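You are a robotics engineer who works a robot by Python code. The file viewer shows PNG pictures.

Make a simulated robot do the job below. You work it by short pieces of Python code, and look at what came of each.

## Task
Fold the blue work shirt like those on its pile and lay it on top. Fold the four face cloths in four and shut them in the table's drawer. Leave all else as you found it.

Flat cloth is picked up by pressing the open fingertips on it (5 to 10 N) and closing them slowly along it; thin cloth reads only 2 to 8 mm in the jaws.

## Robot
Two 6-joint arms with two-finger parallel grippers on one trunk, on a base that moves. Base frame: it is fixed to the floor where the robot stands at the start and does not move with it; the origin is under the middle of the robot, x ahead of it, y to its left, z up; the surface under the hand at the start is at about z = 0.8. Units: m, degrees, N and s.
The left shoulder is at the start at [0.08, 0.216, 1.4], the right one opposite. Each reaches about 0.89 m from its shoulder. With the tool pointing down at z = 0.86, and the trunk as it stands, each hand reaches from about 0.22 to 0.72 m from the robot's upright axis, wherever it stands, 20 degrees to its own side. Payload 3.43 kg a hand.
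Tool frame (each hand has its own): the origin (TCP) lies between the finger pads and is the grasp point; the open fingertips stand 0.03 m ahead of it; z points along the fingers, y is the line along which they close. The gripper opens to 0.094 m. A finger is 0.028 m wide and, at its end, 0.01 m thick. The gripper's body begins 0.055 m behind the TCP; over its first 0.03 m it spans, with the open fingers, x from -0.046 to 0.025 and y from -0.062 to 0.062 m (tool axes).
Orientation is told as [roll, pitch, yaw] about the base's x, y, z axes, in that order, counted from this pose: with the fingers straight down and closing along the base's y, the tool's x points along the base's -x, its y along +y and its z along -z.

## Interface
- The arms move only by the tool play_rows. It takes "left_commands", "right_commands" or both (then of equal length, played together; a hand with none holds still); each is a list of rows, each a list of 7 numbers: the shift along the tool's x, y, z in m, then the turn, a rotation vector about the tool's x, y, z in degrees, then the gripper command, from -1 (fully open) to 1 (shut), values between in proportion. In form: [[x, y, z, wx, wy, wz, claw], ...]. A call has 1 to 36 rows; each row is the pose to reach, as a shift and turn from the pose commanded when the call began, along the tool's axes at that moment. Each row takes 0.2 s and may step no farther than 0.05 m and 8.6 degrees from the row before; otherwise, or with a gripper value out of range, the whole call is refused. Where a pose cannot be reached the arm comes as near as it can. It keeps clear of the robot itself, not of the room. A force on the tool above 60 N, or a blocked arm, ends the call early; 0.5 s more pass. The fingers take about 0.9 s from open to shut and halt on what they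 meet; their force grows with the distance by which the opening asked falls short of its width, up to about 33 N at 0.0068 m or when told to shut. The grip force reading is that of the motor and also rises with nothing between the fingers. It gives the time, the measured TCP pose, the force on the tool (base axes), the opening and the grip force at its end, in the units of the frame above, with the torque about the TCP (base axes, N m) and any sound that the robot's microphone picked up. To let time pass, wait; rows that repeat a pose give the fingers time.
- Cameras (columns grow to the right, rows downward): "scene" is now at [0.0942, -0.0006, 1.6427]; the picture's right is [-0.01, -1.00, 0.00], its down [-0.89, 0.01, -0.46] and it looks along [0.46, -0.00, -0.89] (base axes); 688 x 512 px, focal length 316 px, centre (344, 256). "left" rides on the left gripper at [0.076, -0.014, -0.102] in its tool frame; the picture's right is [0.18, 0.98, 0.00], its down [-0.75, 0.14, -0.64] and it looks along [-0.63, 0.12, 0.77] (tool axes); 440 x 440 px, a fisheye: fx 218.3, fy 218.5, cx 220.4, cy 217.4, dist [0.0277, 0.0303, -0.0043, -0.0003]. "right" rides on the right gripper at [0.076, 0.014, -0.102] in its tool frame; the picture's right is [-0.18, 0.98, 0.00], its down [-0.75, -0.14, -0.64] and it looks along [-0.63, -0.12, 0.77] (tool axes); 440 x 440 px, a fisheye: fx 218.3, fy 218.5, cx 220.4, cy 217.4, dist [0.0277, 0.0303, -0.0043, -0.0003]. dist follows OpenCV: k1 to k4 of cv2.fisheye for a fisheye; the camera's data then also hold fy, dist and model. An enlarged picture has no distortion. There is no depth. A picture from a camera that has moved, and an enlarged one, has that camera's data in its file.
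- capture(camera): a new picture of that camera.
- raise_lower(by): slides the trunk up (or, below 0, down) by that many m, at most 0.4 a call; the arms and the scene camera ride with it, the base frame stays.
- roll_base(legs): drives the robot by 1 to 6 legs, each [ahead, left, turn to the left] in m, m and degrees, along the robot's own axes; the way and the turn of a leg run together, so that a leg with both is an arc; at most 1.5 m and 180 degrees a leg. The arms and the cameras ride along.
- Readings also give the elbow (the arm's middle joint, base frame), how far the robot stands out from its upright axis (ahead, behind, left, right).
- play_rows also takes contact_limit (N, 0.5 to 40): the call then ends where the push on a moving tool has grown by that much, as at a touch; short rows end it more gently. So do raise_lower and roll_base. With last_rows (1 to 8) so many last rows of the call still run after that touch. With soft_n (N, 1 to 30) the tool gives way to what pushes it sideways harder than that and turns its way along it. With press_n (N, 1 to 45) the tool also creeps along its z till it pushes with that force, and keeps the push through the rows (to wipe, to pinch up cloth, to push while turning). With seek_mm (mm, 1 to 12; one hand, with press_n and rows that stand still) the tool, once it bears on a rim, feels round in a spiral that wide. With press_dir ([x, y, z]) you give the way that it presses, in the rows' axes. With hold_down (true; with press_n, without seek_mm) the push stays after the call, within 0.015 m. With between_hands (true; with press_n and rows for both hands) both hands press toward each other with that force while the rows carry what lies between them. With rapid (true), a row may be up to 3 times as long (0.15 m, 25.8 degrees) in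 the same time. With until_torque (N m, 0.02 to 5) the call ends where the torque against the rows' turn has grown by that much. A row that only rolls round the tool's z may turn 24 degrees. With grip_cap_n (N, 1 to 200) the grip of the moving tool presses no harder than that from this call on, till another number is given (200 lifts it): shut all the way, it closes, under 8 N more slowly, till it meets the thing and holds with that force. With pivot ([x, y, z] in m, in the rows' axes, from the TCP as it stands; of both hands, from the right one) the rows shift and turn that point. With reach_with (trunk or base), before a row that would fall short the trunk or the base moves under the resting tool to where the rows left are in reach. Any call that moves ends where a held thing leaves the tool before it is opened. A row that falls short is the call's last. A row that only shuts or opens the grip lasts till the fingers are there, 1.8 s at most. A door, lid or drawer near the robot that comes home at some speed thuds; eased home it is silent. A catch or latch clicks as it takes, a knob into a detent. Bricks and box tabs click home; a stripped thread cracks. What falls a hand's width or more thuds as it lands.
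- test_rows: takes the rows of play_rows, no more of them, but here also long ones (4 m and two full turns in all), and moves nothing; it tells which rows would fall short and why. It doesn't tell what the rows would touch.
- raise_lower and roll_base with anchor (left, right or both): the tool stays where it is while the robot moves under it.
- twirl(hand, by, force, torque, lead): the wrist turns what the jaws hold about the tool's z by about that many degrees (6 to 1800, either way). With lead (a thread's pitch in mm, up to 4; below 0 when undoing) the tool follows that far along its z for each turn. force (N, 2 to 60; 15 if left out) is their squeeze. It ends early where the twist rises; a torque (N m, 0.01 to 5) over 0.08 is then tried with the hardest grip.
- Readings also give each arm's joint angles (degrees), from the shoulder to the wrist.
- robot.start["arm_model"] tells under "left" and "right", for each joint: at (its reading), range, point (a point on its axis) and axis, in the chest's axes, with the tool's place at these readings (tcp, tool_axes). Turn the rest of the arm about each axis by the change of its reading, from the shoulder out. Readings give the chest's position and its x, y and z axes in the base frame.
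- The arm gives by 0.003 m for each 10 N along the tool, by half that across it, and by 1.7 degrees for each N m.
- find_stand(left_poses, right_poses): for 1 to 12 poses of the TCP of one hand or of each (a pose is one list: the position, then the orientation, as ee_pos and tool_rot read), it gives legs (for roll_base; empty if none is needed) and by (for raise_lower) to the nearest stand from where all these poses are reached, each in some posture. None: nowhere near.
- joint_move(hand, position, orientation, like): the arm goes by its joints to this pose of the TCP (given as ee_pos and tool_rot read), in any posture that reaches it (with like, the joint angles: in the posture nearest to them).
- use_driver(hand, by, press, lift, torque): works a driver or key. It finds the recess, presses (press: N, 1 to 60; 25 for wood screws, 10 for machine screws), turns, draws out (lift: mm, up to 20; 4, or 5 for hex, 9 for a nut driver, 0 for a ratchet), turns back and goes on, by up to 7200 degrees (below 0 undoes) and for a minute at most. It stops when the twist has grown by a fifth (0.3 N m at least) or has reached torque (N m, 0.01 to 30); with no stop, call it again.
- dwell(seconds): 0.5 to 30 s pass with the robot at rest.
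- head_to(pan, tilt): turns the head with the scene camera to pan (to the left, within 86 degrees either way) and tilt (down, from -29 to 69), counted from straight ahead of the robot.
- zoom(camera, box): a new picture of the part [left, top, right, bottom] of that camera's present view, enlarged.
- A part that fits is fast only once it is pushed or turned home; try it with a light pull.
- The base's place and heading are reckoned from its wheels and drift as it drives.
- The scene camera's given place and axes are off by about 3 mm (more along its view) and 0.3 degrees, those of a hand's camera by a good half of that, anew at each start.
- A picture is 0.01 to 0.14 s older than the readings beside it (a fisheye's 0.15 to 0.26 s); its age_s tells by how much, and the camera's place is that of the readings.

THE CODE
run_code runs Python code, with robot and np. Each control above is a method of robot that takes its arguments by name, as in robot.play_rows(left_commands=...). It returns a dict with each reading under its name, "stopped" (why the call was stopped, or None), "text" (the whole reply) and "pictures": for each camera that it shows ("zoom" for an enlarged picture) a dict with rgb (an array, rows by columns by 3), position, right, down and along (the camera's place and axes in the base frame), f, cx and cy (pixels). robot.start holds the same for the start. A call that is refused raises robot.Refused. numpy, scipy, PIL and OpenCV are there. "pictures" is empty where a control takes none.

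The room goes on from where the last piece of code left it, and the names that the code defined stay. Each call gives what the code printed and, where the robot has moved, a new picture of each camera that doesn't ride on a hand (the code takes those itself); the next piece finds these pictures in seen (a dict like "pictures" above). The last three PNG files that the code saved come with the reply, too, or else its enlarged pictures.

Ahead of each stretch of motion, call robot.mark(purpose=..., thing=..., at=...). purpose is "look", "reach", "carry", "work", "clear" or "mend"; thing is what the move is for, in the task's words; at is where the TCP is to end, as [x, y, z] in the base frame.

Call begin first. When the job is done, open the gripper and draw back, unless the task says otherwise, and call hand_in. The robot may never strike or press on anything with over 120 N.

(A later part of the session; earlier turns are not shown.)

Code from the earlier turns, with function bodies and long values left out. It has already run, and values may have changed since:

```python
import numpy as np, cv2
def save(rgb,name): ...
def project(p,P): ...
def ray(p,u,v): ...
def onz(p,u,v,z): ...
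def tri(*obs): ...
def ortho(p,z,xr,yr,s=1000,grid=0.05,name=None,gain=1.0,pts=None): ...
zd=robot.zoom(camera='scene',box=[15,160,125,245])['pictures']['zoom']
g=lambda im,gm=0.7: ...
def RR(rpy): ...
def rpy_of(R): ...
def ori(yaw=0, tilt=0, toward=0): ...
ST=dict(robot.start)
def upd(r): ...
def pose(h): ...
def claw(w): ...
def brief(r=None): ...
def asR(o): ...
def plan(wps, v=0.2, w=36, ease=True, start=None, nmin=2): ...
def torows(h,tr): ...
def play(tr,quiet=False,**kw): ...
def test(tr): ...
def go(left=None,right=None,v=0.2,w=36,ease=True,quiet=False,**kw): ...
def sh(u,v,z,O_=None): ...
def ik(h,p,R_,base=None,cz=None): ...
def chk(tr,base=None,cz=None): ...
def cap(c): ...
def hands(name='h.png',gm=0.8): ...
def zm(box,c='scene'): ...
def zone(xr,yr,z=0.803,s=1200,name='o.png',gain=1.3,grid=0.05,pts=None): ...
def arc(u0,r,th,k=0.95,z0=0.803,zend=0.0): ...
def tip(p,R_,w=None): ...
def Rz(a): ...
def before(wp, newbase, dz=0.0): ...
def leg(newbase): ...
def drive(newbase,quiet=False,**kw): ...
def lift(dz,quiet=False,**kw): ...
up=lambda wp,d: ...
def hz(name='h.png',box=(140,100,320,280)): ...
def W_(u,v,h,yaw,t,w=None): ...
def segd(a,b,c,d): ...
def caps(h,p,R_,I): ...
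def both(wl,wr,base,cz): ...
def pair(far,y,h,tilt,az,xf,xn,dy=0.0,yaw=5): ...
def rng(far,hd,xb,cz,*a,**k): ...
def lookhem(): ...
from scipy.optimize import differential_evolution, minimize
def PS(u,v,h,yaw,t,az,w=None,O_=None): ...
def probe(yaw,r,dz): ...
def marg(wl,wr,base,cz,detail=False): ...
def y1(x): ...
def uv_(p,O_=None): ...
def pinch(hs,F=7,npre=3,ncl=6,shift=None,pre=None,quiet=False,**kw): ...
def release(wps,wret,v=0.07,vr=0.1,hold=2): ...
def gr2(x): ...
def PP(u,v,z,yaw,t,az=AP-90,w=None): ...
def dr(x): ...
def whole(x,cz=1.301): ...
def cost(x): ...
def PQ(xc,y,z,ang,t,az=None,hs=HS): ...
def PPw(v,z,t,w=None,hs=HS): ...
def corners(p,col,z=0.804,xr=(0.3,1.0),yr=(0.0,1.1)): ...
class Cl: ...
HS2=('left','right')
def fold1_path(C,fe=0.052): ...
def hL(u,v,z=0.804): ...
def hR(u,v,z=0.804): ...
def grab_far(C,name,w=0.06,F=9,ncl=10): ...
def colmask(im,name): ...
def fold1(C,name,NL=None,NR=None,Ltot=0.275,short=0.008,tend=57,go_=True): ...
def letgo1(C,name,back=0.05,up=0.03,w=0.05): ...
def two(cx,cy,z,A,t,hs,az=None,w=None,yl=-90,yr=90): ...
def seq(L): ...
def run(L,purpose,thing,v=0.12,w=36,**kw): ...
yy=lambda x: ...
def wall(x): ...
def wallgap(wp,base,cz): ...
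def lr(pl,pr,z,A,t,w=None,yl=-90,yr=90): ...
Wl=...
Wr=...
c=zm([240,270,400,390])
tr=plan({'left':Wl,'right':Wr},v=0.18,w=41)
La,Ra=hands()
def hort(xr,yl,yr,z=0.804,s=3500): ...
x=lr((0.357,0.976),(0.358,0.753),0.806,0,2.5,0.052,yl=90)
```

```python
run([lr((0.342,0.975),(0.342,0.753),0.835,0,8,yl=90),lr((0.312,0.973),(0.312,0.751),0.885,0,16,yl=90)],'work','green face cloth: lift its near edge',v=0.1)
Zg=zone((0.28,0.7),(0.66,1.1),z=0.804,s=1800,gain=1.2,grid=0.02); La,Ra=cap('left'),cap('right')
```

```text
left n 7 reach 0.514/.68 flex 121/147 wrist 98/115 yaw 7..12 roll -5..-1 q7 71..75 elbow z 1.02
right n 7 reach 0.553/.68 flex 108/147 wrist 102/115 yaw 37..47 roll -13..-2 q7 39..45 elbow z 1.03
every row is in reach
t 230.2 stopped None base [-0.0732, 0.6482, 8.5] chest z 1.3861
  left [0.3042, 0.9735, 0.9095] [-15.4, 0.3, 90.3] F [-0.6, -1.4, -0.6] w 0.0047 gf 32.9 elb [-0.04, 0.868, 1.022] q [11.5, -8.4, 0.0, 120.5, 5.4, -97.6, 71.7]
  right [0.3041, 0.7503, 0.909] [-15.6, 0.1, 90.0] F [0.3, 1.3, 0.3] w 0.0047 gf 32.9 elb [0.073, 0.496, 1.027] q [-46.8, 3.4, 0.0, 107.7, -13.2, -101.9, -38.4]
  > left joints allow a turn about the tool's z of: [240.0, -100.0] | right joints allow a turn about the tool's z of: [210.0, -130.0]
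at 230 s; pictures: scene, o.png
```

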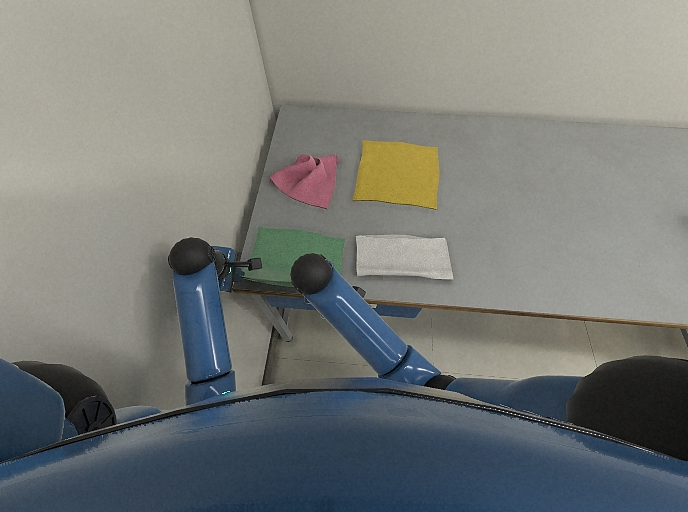

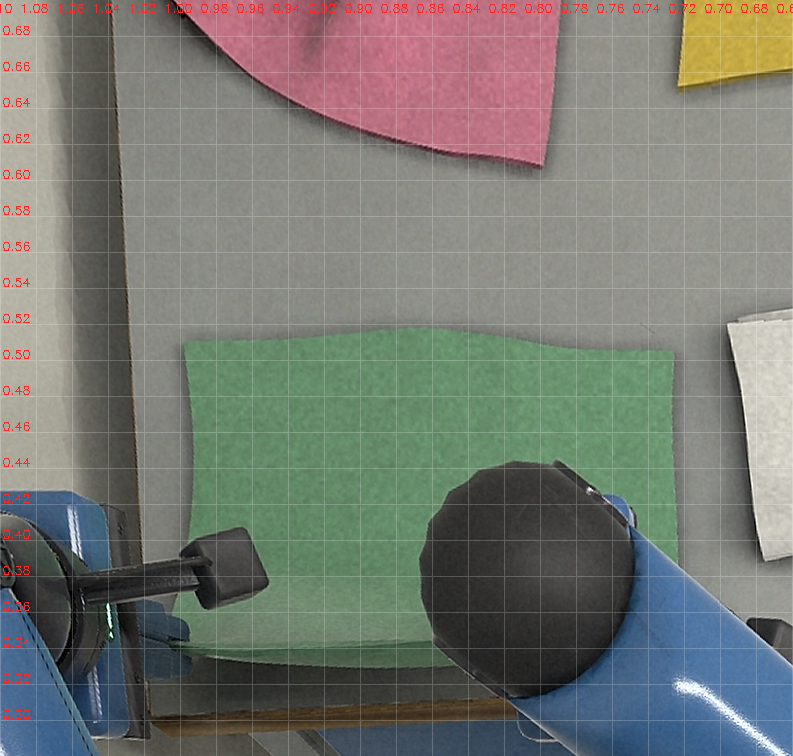

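```python
def foldaway(eL,eR,A,name,yl=-90,r=0.085,ret=True):
    u2=(Rz(A)@[1,0,0])[:2]; eL=np.array(eL); eR=np.array(eR)
    f=lambda d,z,t,w=None: lr(eL+d*u2,eR+d*u2,z,A,t,w,yl=yl)
    tr=release(seq([f(-0.095,0.882,6),f(-0.048,0.865,-5),f(-0.010,0.838,-16),f(0,0.834,-18),f(0.003,0.842,-18,0.05)]),seq([f(0.05,0.85,-12,0.055),f(0.07,0.885,0,0.055)]),v=[0.1,0.1,0.1,0.06,0.06],vr=0.1,hold=1)
    chk(tr); r=test(tr)
    if 'every row' in r['text']:
        robot.mark(purpose='work',thing=name+': fold in half',at=list(map(float,f(0,0.834,-18)['left'][0]))); return play(tr)
foldaway((0.453,0.972),(0.449,0.750),-0.5,'green face cloth',yl=90)
Zg=zone((0.28,0.9),(0.66,1.1),z=0.806,s=1500,gain=1.2,grid=0.02); La,Ra=hands()
```

```text
left n 22 reach 0.664/.68 flex 119/147 wrist 110/115 yaw 1..11 roll -5..3 q7 72..80 elbow z 1.02
right n 22 reach 0.670/.68 flex 107/147 wrist 107/115 yaw 22..46 roll -12..10 q7 39..59 elbow z 1.03
every row is in reach
t 235.1 stopped None base [-0.0732, 0.6481, 8.5] chest z 1.3861
  left [0.5229, 0.9708, 0.9153] [-0.2, -0.3, 89.2] F [-0.1, 0.0, 0.2] w 0.0538 gf 0.0 elb [0.207, 0.915, 1.108] q [1.4, 34.3, 0.0, 64.6, -0.2, -98.6, 79.2]
  right [0.5188, 0.7504, 0.9161] [-0.3, 0.4, 89.7] F [-0.2, 0.5, -0.3] w 0.0534 gf 0.1 elb [0.247, 0.58, 1.118] q [-23.9, 36.8, 0.0, 60.4, -0.5, -97.2, -57.4]
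  > left joints allow a turn about the tool's z of: [250.0, -90.0] | right joints allow a turn about the tool's z of: [230.0, -110.0]
at 235 s; pictures: scene, o.png, h.png
```

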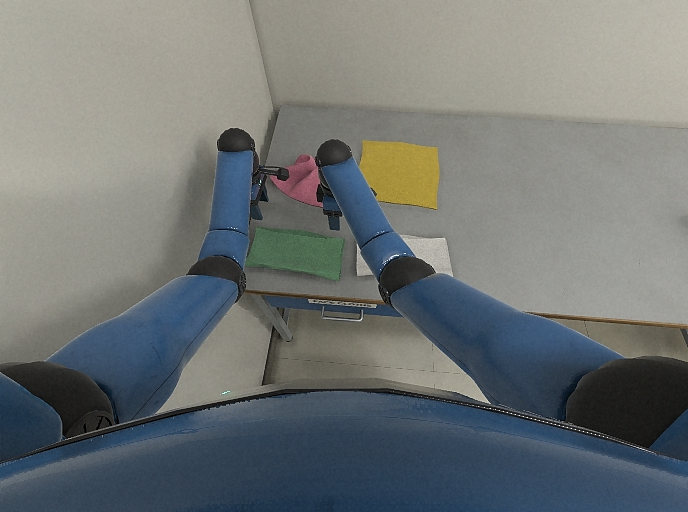

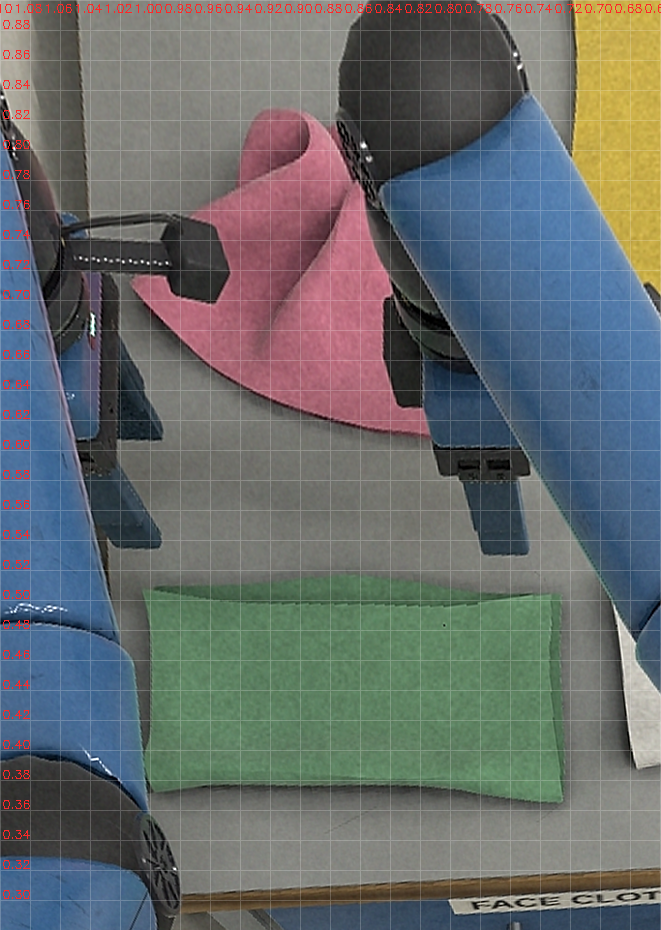

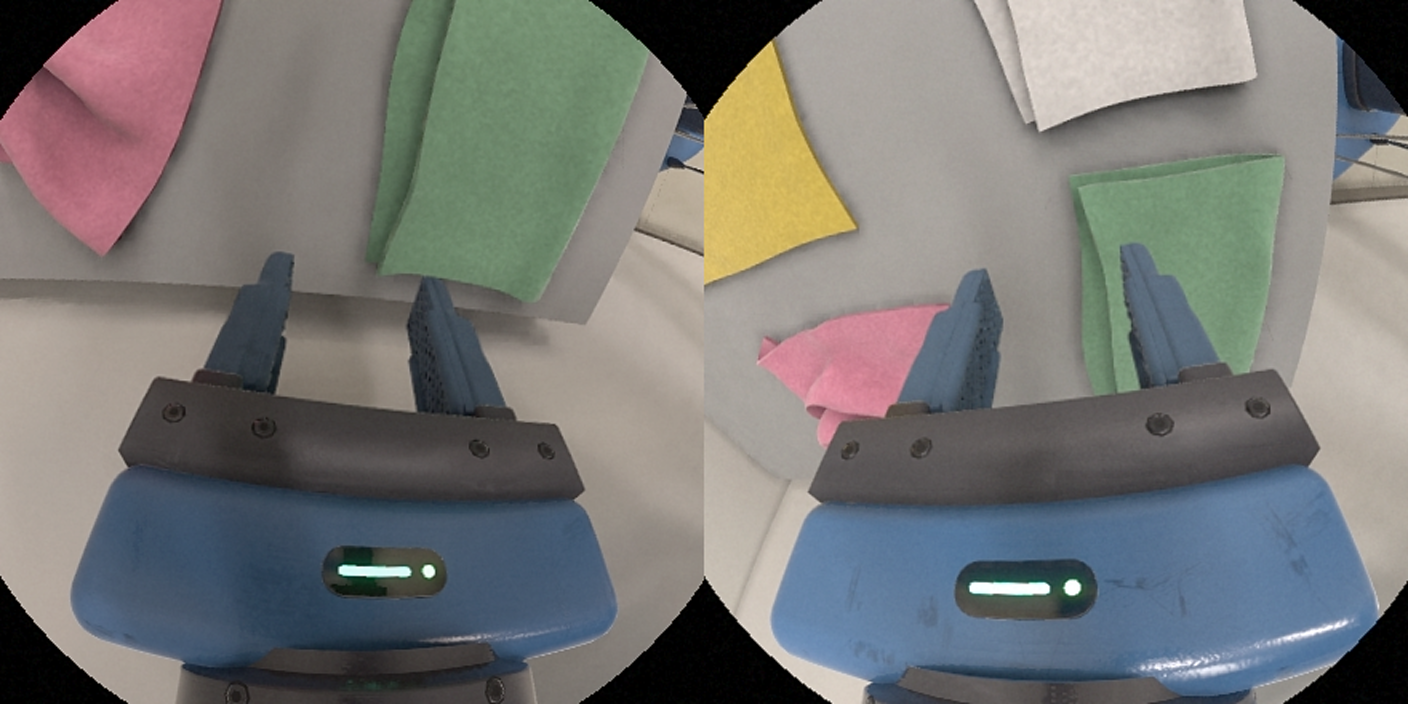

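```python
a=zm([0,0,170,190],'left'); b=zm([20,160,180,300],'right')
save(cv2.resize(np.hstack([g(a['rgb'],0.75),g(b['rgb'],0.85)]),None,fx=1.5,fy=1.5),'h.png')
Zp=robot.zoom(camera='scene',box=[260,140,350,215])['pictures']['zoom']
a1=ortho(La,0.804,(0.58,0.88),(0.76,1.06),s=2200,gain=1.5,grid=0.02); a2=ortho(zd,0.804,(0.58,0.88),(0.76,1.06),s=2200,gain=1.3,grid=0.02); save(np.hstack([a1,a2]),'a.png')
```

```text
at 235 s; pictures: h.png, a.png
```

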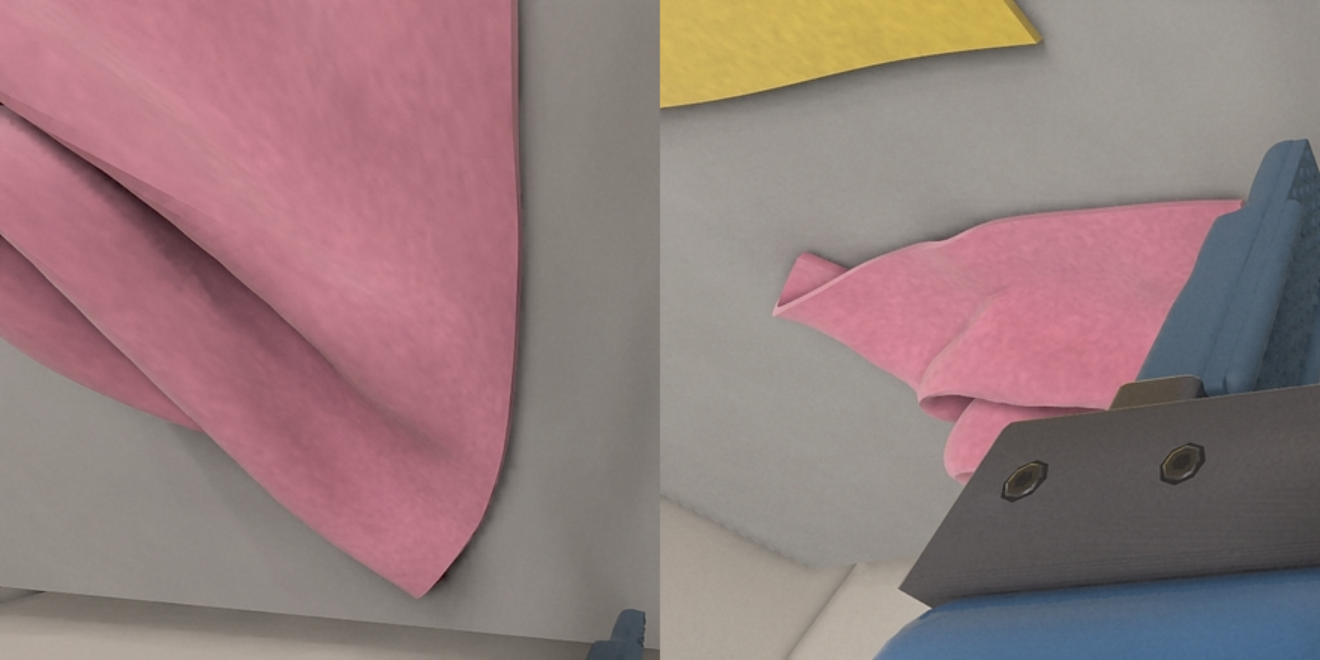

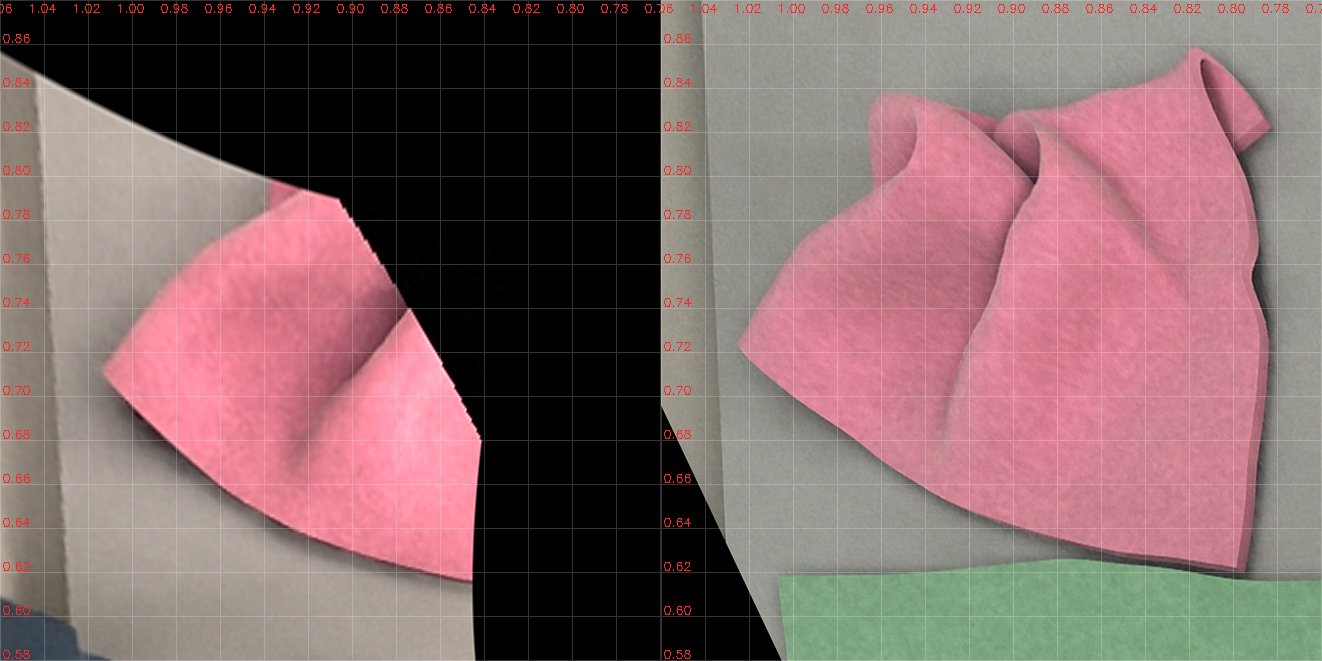

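```python
def pinkgrip(z=0.806,w=0.052):
    eL=np.array([0.667,0.970,z]); eR=np.array([0.610,0.818,z]); aL,aR=-33,-9
    return {'left':tip(eL+(w/2-0.004)*(Rz(aL)@[1,0,0]),ori(aL-90,2.5,aL),w),'right':tip(eR+(w/2-0.004)*(Rz(aR)@[1,0,0]),ori(aR+90,2.5,aR),w)}
def setY(): return [lr((0.677,0.698),(0.680,0.476),0.806,0,2.5),lr((0.515,0.698),(0.515,0.476),0.885,0,22),lr((0.605,0.698),(0.605,0.476),0.865,0,-4),lr((0.652,0.698),(0.652,0.476),0.834,0,-17),pinkgrip()]
def cost(x):
    m=min(marg(a['left'],a['right'],x[:3],x[3]) for a in setY()[:4]); pg=setY()[4]
    m=min(m,marg(pg['left'],None,x[:3],x[3]),marg(None,pg['right'],x[:3],x[3]))
    return -min(m,6)+x[0]*20
res=differential_evolution(cost,[(0.0,0.08),(0.58,0.66),(-5,15),(1.27,1.39)],seed=2,maxiter=40,popsize=8,polish=False)
XS=res.x; print(np.round(XS,3),[marg(a['left'],a['right'],XS[:3],XS[3],True) for a in setY()],wallgap(pinkgrip()['left'],XS[:3],XS[3]))
pg=pinkgrip(); dz=XS[3]-ST['chest position'][2]
mid={'left':tip([0.60,0.93,0.89],ori(-10),0.05),'right':tip([0.56,0.72,0.89],ori(85),0.05)}
test({h:[before(mid[h],XS[:3],dz),before(pg[h],XS[:3],dz)] for h in HS2});
```

```text
[0.08  0.66  1.823 1.37 ] [(16.6, 'Lreach'), (17.7, 'Rbody'), (2.2, 'Rwrist'), (2.3, 'Lreach'), (2.3, 'Rreach')] 0.023
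left hand would fall short: row 2 (row 2: joint 6 at its end (1 is at the shoulder); short by 0.027 m and 56.0 degrees; another posture of the arm reaches the last pose; with reach_with the robot looks for a place from which the rows are in reach)
at 235 s; pictures: scene
```

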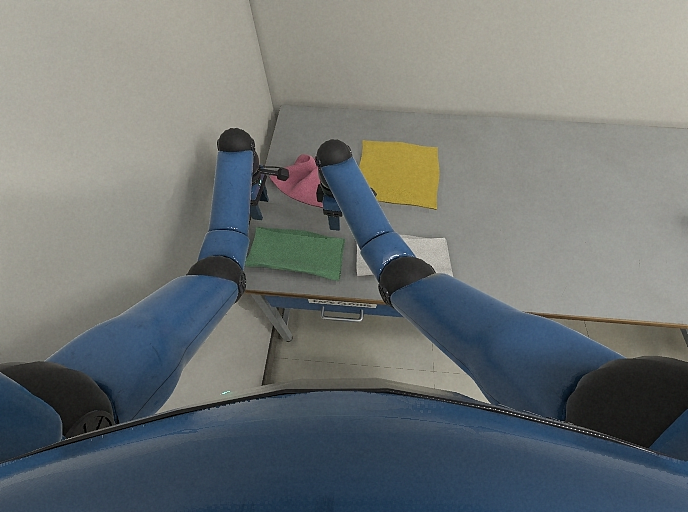

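```python
NB=[0.10,0.645,2.0]
print([marg(a['left'],a['right'],NB,1.386,True) for a in setY()])
x=lr((0.677,0.698),(0.680,0.476),0.842,0,2.5,0.052)
# hands first, to the pose that the drive then carries over the corners
eL=before(x['left'],NB); eR=before(x['right'],NB); print(eL[0],eR[0])
pl,Rl=pose('left'); pr,Rr=pose('right')
Wl=[tip([0.505,0.89,0.885],ori(35,2,0),0.052),tip([0.50,0.83,0.885],ori(-30,2,0),0.052),(eL[0]+[0,0,0.02],eL[1],0.052)]
Wr=[tip([0.52,0.65,0.885],ori(92,1,0),0.052),tip([0.52,0.59,0.88],ori(95,2,0),0.052),(eR[0]+[0,0,0.02],eR[1],0.052)]
tr=plan({'left':Wl,'right':Wr},v=0.18,w=41); chk(tr); r=test(tr)
print('wall',min(wallgap(x_,ST['robot x, y, heading'],1.386) for x_ in tr['left']))
if 'every row' in r['text']:
    robot.mark(purpose='reach',thing='yellow face cloth: near corners',at=[0.677,0.698,0.836])
    play(tr,quiet=True); drive(NB); La,Ra=hands(); hort((0.61,0.77),(0.62,0.78),(0.40,0.56))
```

```text
[(21.0, 'Lreach'), (17.8, 'Rbody'), (3.7, 'Rwrist'), (7.2, 'Lreach'), (1.3, 'Rreach')]
[0.49279102 0.76592943 0.87197145] [0.52090285 0.54569608 0.87197145]
left n 24 reach 0.616/.68 flex 75/147 wrist 101/115 yaw -20..1 roll -0..1 q7 -72..78 elbow z 1.08
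right n 24 reach 0.626/.68 flex 82/147 wrist 103/115 yaw 3..24 roll -1..-0 q7 58..85 elbow z 1.06
every row is in reach
wall 0.05
t 242.8 stopped None base [0.0947, 0.6476, 1.9] chest z 1.3861
  left [0.6746, 0.6976, 0.8937] [2.5, -0.1, -89.7] F [-0.3, -0.3, 1.2] w 0.0538 gf 0.0 elb [0.364, 0.8, 1.083] q [-20.6, 27.8, 0.0, 71.6, -0.7, -97.0, -71.2]
  right [0.6762, 0.4757, 0.8918] [-2.7, 0.1, 89.9] F [-0.5, -0.2, 0.7] w 0.0534 gf 0.1 elb [0.351, 0.448, 1.061] q [-3.1, 20.9, 0.0, 82.1, -0.4, -100.4, -84.8]
at 243 s; pictures: scene, h.png, a.png
```

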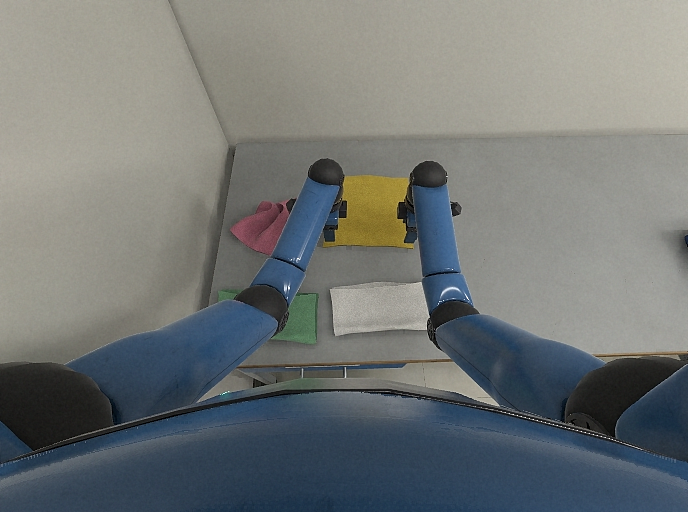

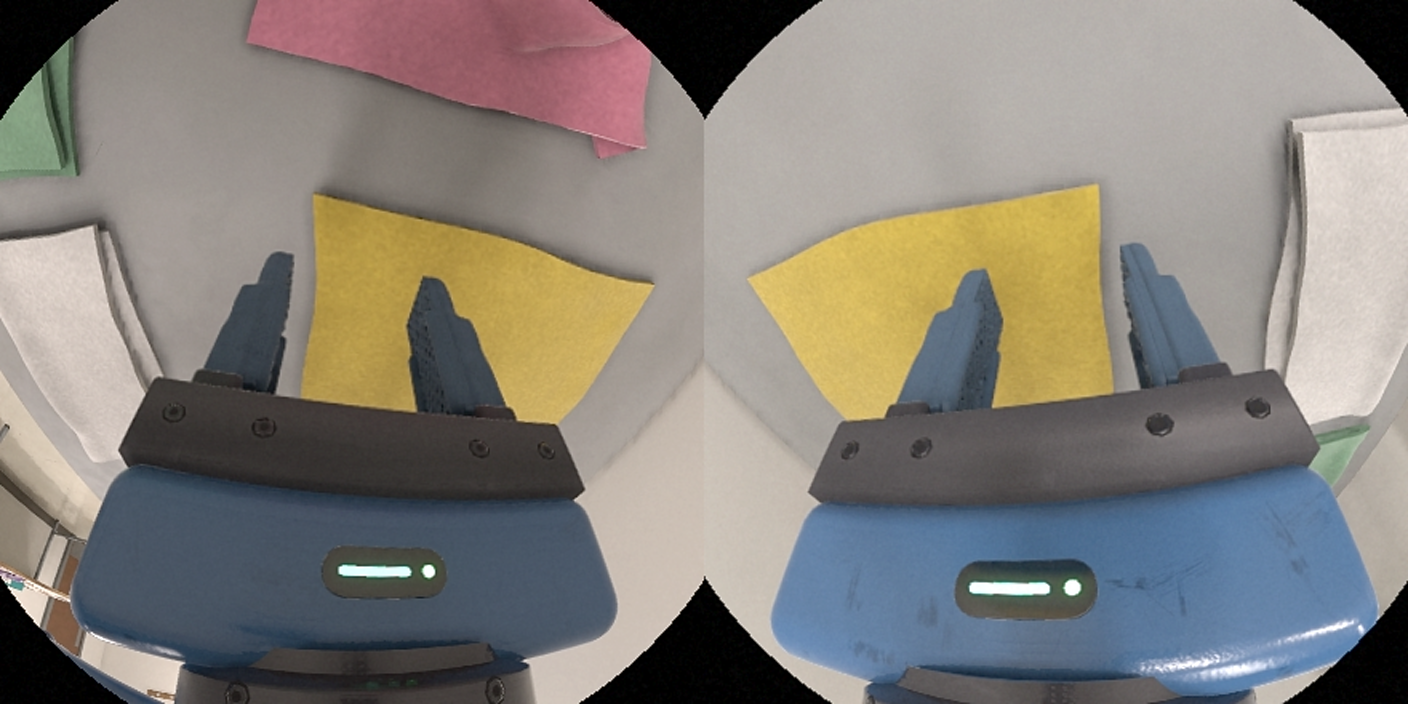

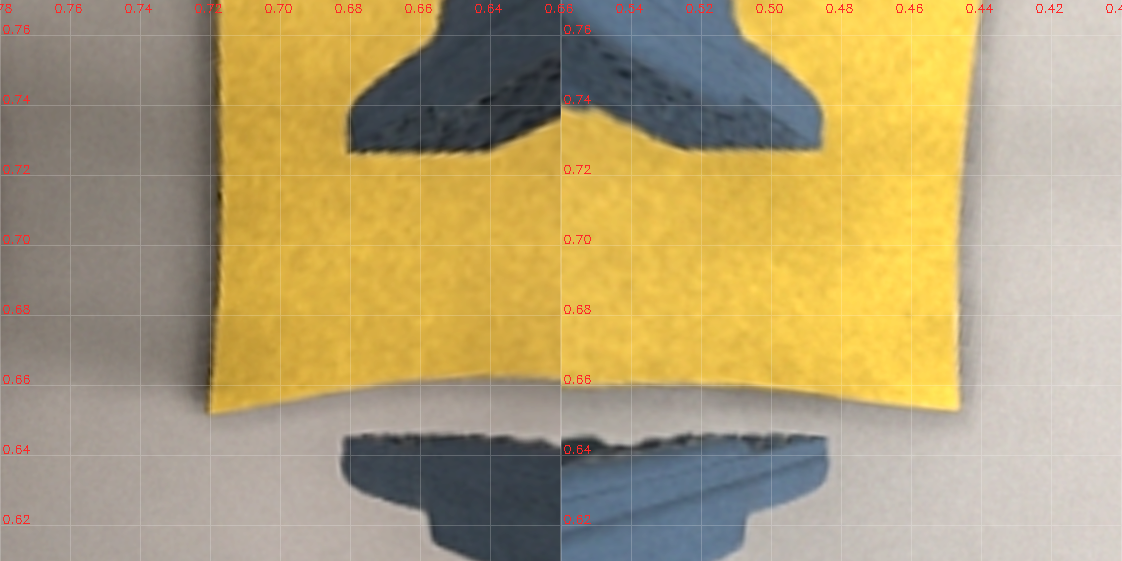

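```python
robot.mark(purpose='reach',thing='yellow face cloth: pinch the near corners',at=[0.677,0.694,0.833])
play(plan(seq([lr((0.677,0.694),(0.677,0.472),0.806,0,2.5,0.052)]),v=0.08),quiet=True)
r=pinch(HS2,F=9,npre=4,ncl=9); hz()
if min(r['left_grip_width'],r['right_grip_width'])>0.003:
    run([lr((0.655,0.694),(0.655,0.472),0.84,0,8),lr((0.585,0.694),(0.585,0.472),0.875,0,16),lr((0.515,0.694),(0.515,0.472),0.885,0,20)],'work','yellow face cloth: lift its near edge and draw it nearer',v=0.12)
    Zg=zone((0.45,0.85),(0.38,0.8),z=0.804,s=1800,gain=1.1,grid=0.02)
```

```text
t 254.6 stopped None base [0.0951, 0.6477, 1.9] chest z 1.3862
  left [0.6767, 0.6934, 0.8325] [2.8, 0.0, -89.9] F [-1.7, 0.2, 9.8] w 0.0062 gf 14.0 elb [0.37, 0.796, 1.088] q [-21.0, 29.1, 0.0, 58.3, -0.9, -84.9, -70.9]
  right [0.6777, 0.4726, 0.8326] [-3.1, 0.0, 89.8] F [-0.8, 1.0, 8.9] w 0.0082 gf 15.4 elb [0.35, 0.446, 1.061] q [-2.7, 20.7, 0.0, 71.6, -0.3, -89.3, -85.2]
  > left joints allow a turn about the tool's z of: [100.0, -240.0] | right joints allow a turn about the tool's z of: [250.0, -80.0]
left n 11 reach 0.627/.68 flex 116/147 wrist 95/115 yaw -35..-21 roll 1..11 q7 -71..-60 elbow z 1.02
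right n 11 reach 0.592/.68 flex 126/147 wrist 95/115 yaw 3..6 roll -3..-0 q7 82..85 elbow z 1.02
every row is in reach
t 257.2 stopped None base [0.0952, 0.6477, 1.9] chest z 1.3861
  left [0.5056, 0.6947, 0.9098] [19.7, 0.0, -90.1] F [-1.0, -2.4, 0.8] w 0.0047 gf 33.1 elb [0.176, 0.862, 1.022] q [-34.7, -5.3, 0.0, 116.6, -10.5, -94.5, -59.8]
  right [0.5055, 0.4713, 0.9092] [-19.2, -0.2, 90.2] F [0.3, 2.4, -0.7] w 0.0062 gf 10.3 elb [0.13, 0.424, 1.027] q [-6.6, -15.0, 0.0, 125.5, -2.6, -91.4, -82.1]
  > left joints allow a turn about the tool's z of: [110.0, -230.0] | right joints allow a turn about the tool's z of: [250.0, -90.0]
at 257 s; pictures: scene, h.png, o.png
```

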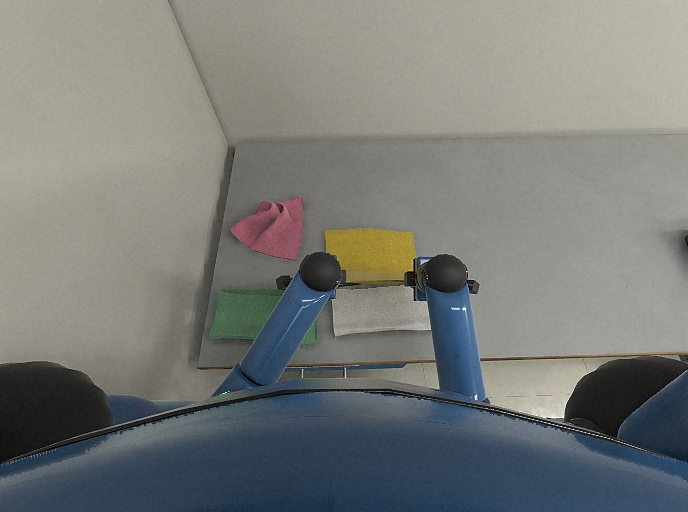

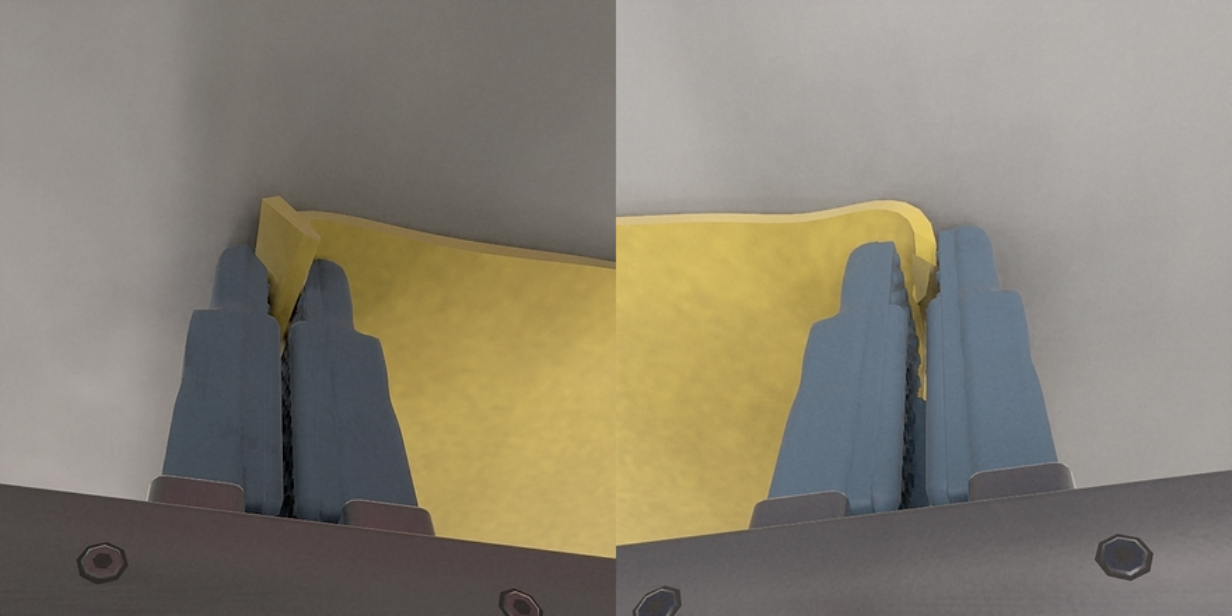

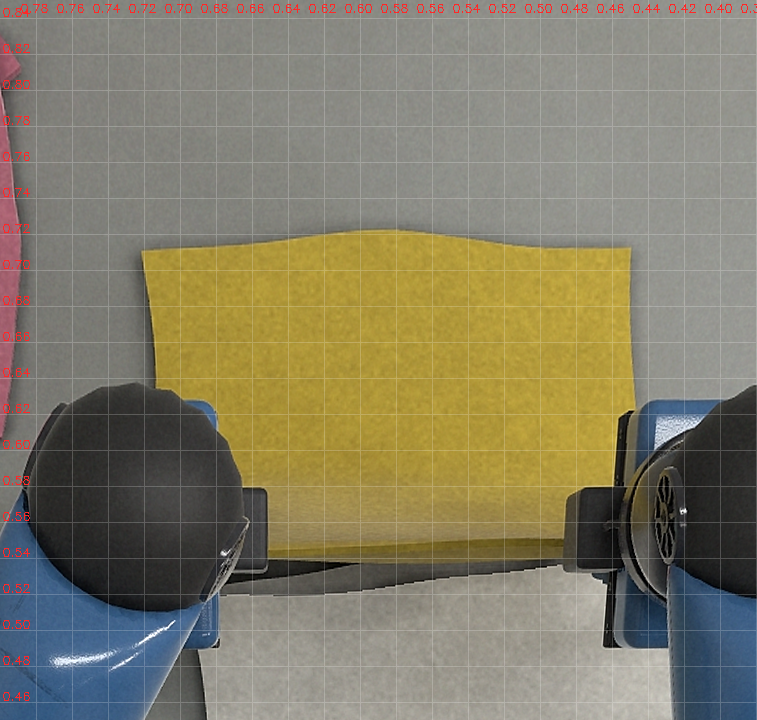

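```python
brief()
```

```text
t 257.2 stopped None base [0.0952, 0.6477, 1.9] chest z 1.3861
  left [0.5056, 0.6947, 0.9098] [19.7, 0.0, -90.1] F [-1.0, -2.4, 0.8] w 0.0047 gf 33.1 elb [0.176, 0.862, 1.022] q [-34.7, -5.3, 0.0, 116.6, -10.5, -94.5, -59.8]
  right [0.5055, 0.4713, 0.9092] [-19.2, -0.2, 90.2] F [0.3, 2.4, -0.7] w 0.0062 gf 10.3 elb [0.13, 0.424, 1.027] q [-6.6, -15.0, 0.0, 125.5, -2.6, -91.4, -82.1]
  > left joints allow a turn about the tool's z of: [110.0, -230.0] | right joints allow a turn about the tool's z of: [250.0, -90.0]
at 257 s; pictures: none, as the robot has not moved
```

```python
r=foldaway((0.654,0.695),(0.656,0.473),0,'yellow face cloth')
q=zone((0.30,0.90),(0.35,1.05),s=1200)
```

```text
left n 22 reach 0.684/.68 flex 115/147 wrist 108/115 yaw -34..-18 roll -5..10 q7 -75..-61 elbow z 1.02
right n 22 reach 0.653/.68 flex 124/147 wrist 111/115 yaw 2..6 roll -2..1 q7 83..86 elbow z 1.02
every row is in reach
t 262.2 stopped None base [0.0952, 0.6477, 1.9] chest z 1.3861
  left [0.7243, 0.6953, 0.9143] [-0.2, 0.3, -90.1] F [-0.7, -0.9, -0.4] w 0.0546 gf 0.0 elb [0.4191, 0.788, 1.129] q [-19.1, 39.2, 0.0, 55.9, -0.2, -95.3, -73.0]
  right [0.7262, 0.4724, 0.9153] [-0.2, 0.3, 89.9] F [-0.9, 1.6, 0.9] w 0.0538 gf 0.0 elb [0.407, 0.449, 1.096] q [-2.3, 31.3, 0.0, 69.9, -0.3, -101.0, -85.7]
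  > left joints allow a turn about the tool's z of: [100.0, -240.0] | right joints allow a turn about the tool's z of: [250.0, -80.0]
at 262 s; pictures: scene, o.png
```

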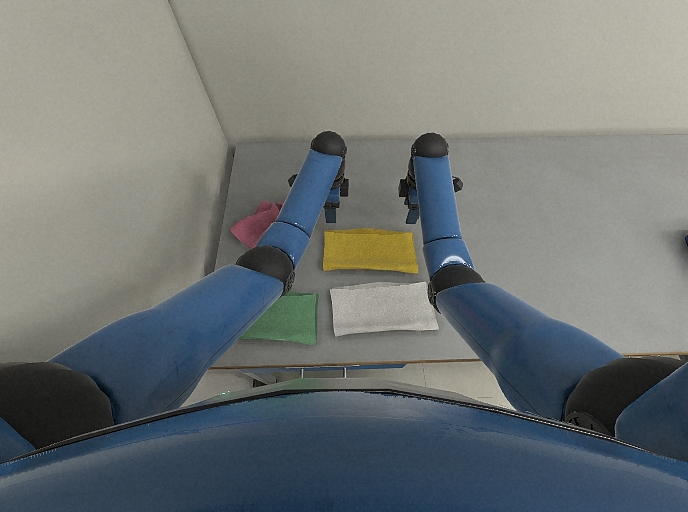

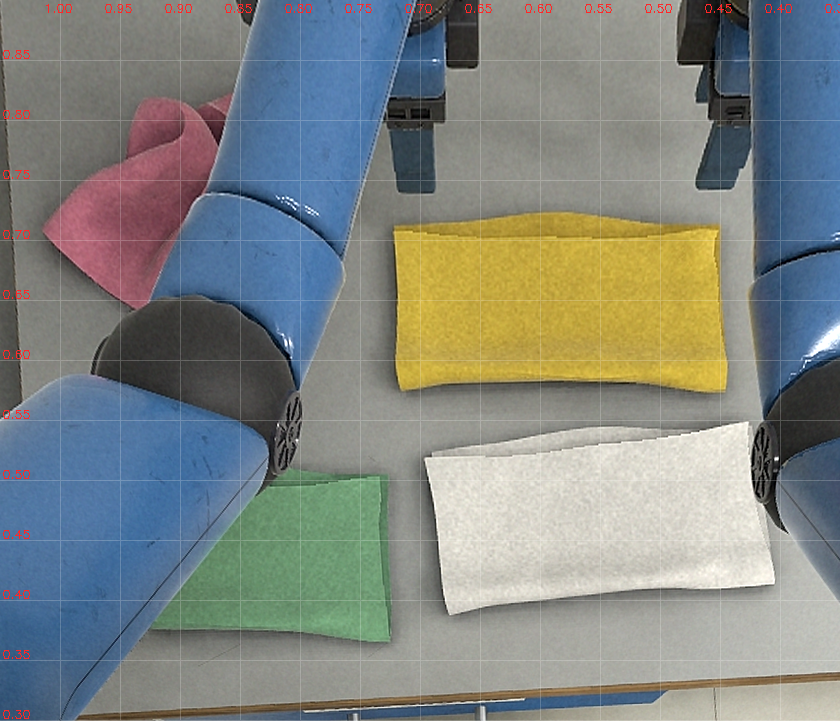

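```python
W=pinkgrip(0.865)
tr=plan(seq([W]),v=0.15,w=36); chk(tr); r=test(tr)
tr=plan(seq([W,pinkgrip(0.806)]),v=0.15,w=36); chk(tr); r=test(tr)
print(W['left'][0],W['right'][0])
print(wallgap(pinkgrip()['left'],ST['base_pose'] if 'base_pose' in ST else None,1.386) if False else ST.keys())
```

```text
left n 14 reach 0.639/.68 flex 73/147 wrist 99/115 yaw -19..9 roll -2..0 q7 -134..-74 elbow z 1.08
right n 14 reach 0.649/.68 flex 71/147 wrist 100/115 yaw 3..39 roll -2..-0 q7 40..85 elbow z 1.09
every row is in reach
left n 17 reach 0.638/.68 flex 74/147 wrist 101/115 yaw -18..9 roll -2..0 q7 -134..-75 elbow z 1.08
right n 17 reach 0.677/.68 flex 72/147 wrist 101/115 yaw 3..39 roll -2..-0 q7 40..84 elbow z 1.09
every row is in reach
[0.68435328 0.95873065 0.89497145] [0.63043667 0.81476315 0.89497145]
dict_keys(['stopped', 'text', 't', 'left_ee_pos', 'left_tool_rot', 'left_ft_force', 'left_moment', 'left_grip_width', 'left_grasp_force', 'left_joint angles', 'left_elbow', 'right_ee_pos', 'right_tool_rot', 'right_ft_force', 'right_moment', 'right_grip_width', 'right_grasp_force', 'right_joint angles', 'right_elbow', 'trunk travel left (down, up)', 'robot x, y, heading', 'stands out', 'chest position', 'chest axes', 'head pan, tilt', 'pictures', 'arm_model', "left joints allow a turn about the tool's z of", "right joints allow a turn about the tool's z of", 'left_mean force', 'right_mean force'])
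at 262 s; pictures: scene
```

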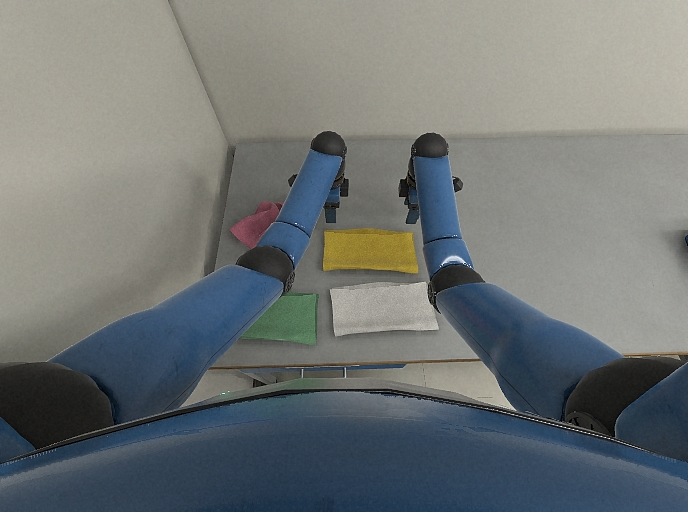

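```python
W=pinkgrip(0.865)
r=run([W],'reach','pink face cloth',v=0.15)
La,Ra=hands()
a=ortho(La,0.804,(0.58,0.86),(0.78,1.06),s=2500,gain=1.3,grid=0.02); b=ortho(Ra,0.804,(0.58,0.86),(0.76,1.04),s=2500,gain=1.3,grid=0.02); save(np.hstack([a,b]),'a.png')
```

```text
left n 14 reach 0.639/.68 flex 73/147 wrist 99/115 yaw -19..9 roll -2..0 q7 -134..-74 elbow z 1.08
right n 14 reach 0.649/.68 flex 71/147 wrist 100/115 yaw 3..39 roll -2..-0 q7 40..85 elbow z 1.09
every row is in reach
t 266.4 stopped None base [0.0951, 0.6477, 1.9] chest z 1.3861
  left [0.6839, 0.9584, 0.8942] [3.0, -0.2, -122.9] F [-1.0, -1.7, 1.1] w 0.0515 gf 0.0 elb [0.363, 0.902, 1.078] q [9.3, 26.3, 0.0, 74.3, 2.3, -98.6, -133.9]
  right [0.6289, 0.8142, 0.8955] [-2.2, 0.1, 81.1] F [-0.2, 0.1, -0.5] w 0.0511 gf 0.1 elb [0.382, 0.605, 1.131] q [-39.5, 39.6, 0.0, 51.6, -1.8, -89.9, -39.6]
  > left joints allow a turn about the tool's z of: [30.0, -300.0] | right joints allow a turn about the tool's z of: [210.0, -130.0]
at 266 s; pictures: scene, h.png, a.png
```

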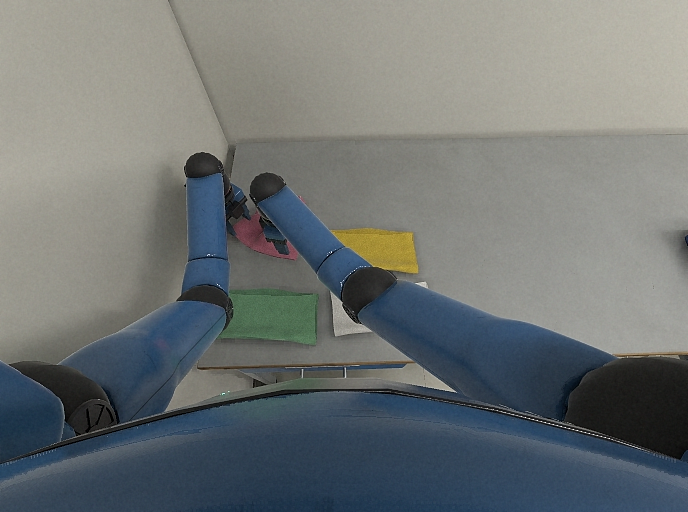

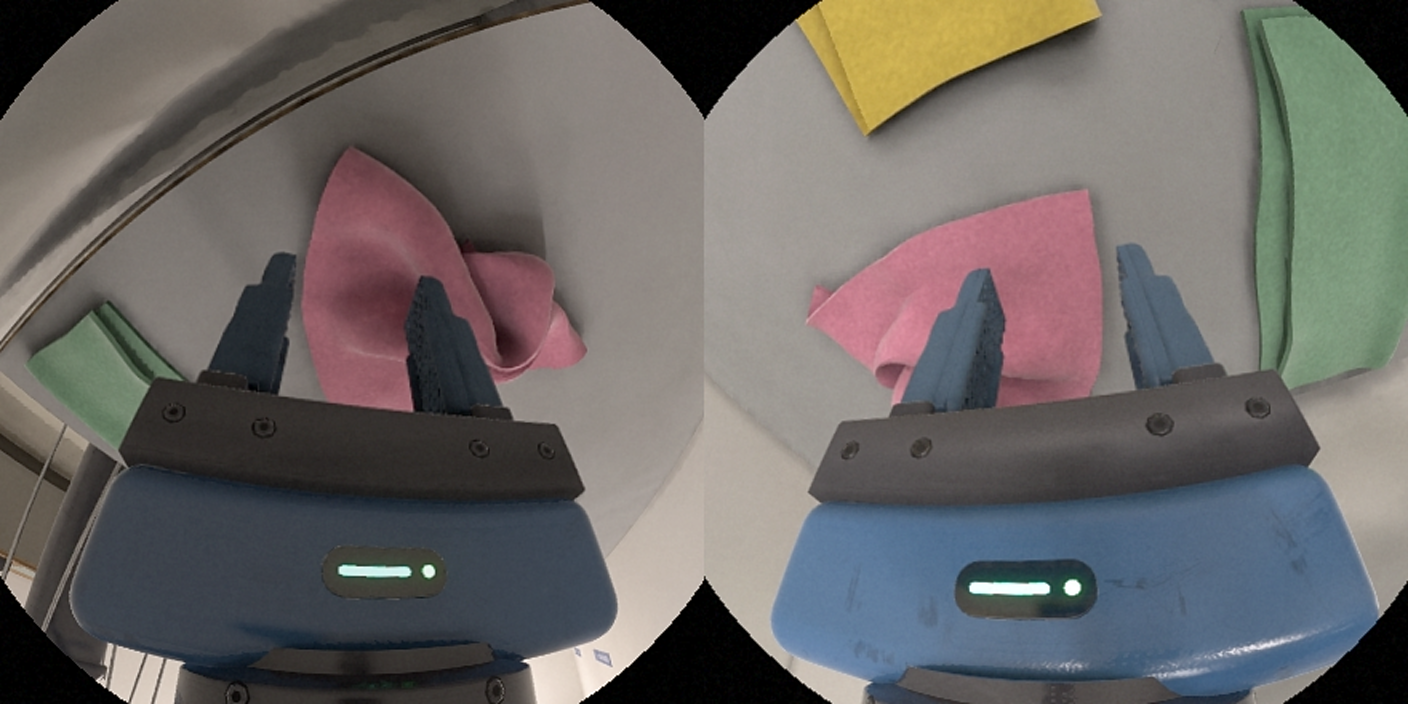

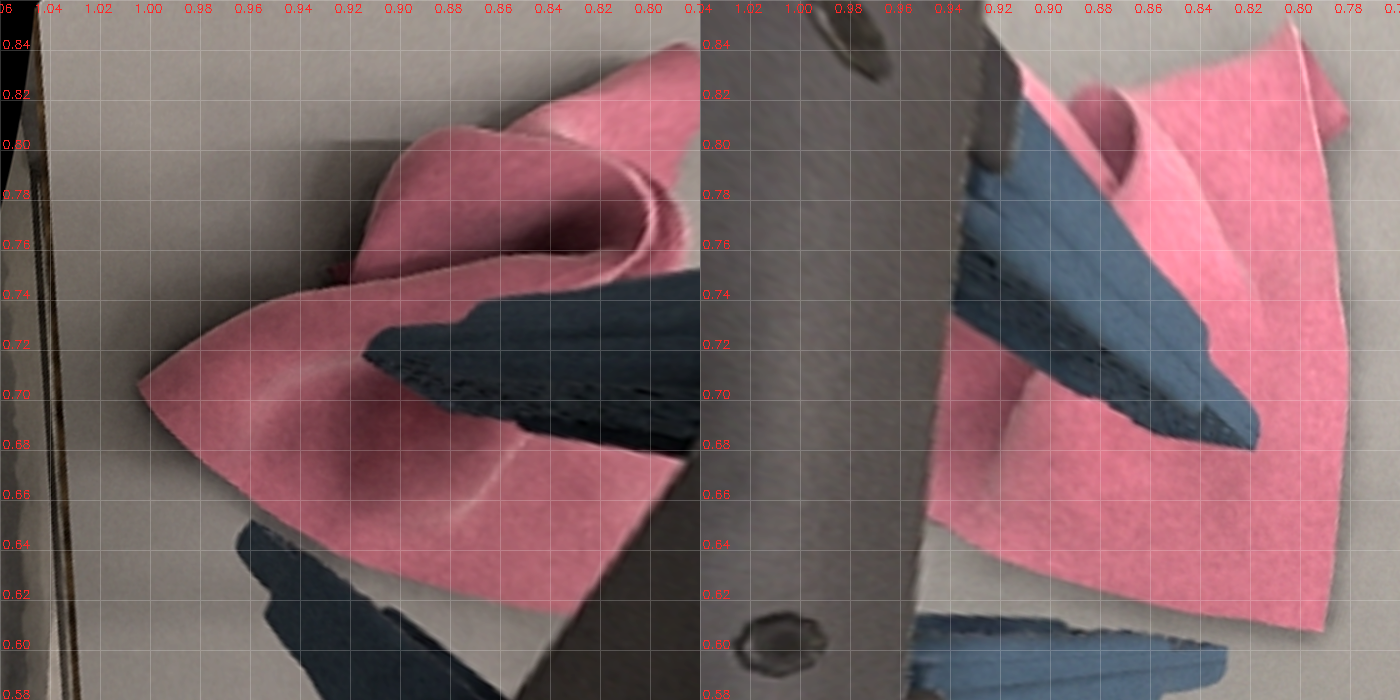

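```python
a=zm([170,75,380,285],'left'); b=zm([50,95,270,315],'right')
print(a['rgb'].shape,b['rgb'].shape)
save(g(a['rgb'],0.75),'za.png'); save(g(b['rgb'],0.85),'zb.png')
s=zm([220,190,320,270],'scene'); save(g(s['rgb'],0.8),'zs.png')
```

```text
(440, 440, 3) (440, 440, 3)
at 266 s; pictures: za.png, zb.png, zs.png
```

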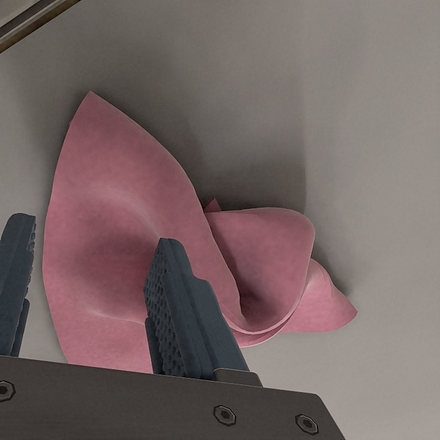

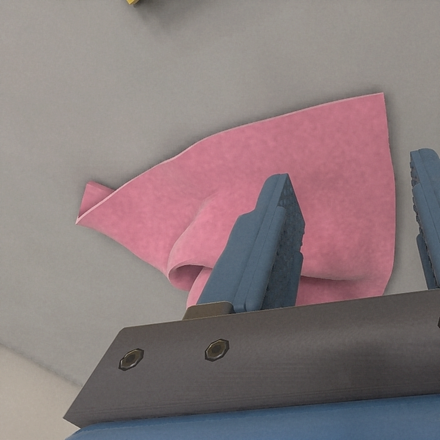

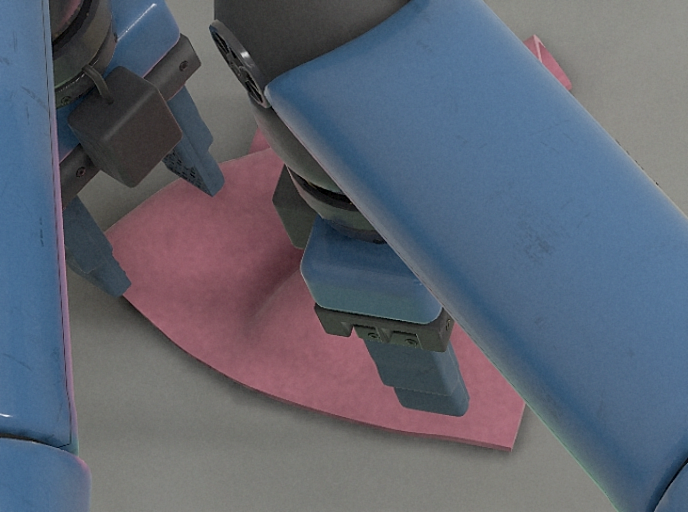

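```python
def pinkgrip(z=0.806,w=0.052):
    eL=np.array([0.668,0.970,z]); eR=np.array([0.612,0.815,z]); aL,aR=-37,-9
    return {'left':tip(eL+(w/2-0.005)*(Rz(aL)@[1,0,0]),ori(aL-90,2.5,aL),w),'right':tip(eR+(w/2-0.004)*(Rz(aR)@[1,0,0]),ori(aR+90,2.5,aR),w)}
W=pinkgrip(0.806)
print(wallgap(W['left'],ST['robot x, y, heading'],1.361), marg(W['left'],W['right'],ST['robot x, y, heading'],1.361,True))
robot.mark(purpose='reach',thing='pink face cloth',at=list(map(float,W['left'][0])))
lift(-0.025)
r=run([W],'reach','pink face cloth',v=0.06)
La,Ra=hands()
```

```text
0.026 (5.6, 'Rreach')
t 267.4 stopped None base [0.0952, 0.6477, 1.9] chest z 1.3618
  left [0.6835, 0.9577, 0.8692] [3.0, -0.2, -122.9] F [-1.2, -0.9, 1.1] w 0.0515 gf 0.1 elb [0.362, 0.902, 1.053] q [9.3, 26.2, 0.0, 74.2, 2.3, -98.4, -133.8]
  right [0.6292, 0.8139, 0.8716] [-2.2, 0.1, 81.1] F [0.2, -0.1, 0.1] w 0.0511 gf 0.1 elb [0.383, 0.605, 1.107] q [-39.4, 39.7, 0.0, 51.6, -1.8, -89.9, -39.7]
left n 5 reach 0.610/.68 flex 72/147 wrist 97/115 yaw 9..9 roll -2..-2 q7 -138..-134 elbow z 1.06
right n 5 reach 0.664/.68 flex 49/147 wrist 89/115 yaw 39..39 roll -2..-2 q7 40..40 elbow z 1.11
every row is in reach
t 268.6 stopped None base [0.0952, 0.6477, 1.9] chest z 1.3618
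  left [0.6843, 0.9584, 0.8354] [2.3, -0.3, -127.0] F [0.0, -0.7, 0.5] w 0.0515 gf 0.0 elb [0.365, 0.902, 1.055] q [9.2, 26.7, 0.0, 67.5, 1.9, -92.8, -138.1]
  right [0.6327, 0.8123, 0.8356] [-2.6, 0.1, 81.1] F [-0.3, 0.3, 0.5] w 0.0511 gf 0.1 elb [0.389, 0.609, 1.115] q [-39.2, 41.4, 0.0, 41.9, -2.1, -81.7, -39.6]
  > left joints allow a turn about the tool's z of: [30.0, -310.0] | right joints allow a turn about the tool's z of: [210.0, -130.0]
at 269 s; pictures: scene, h.png
```

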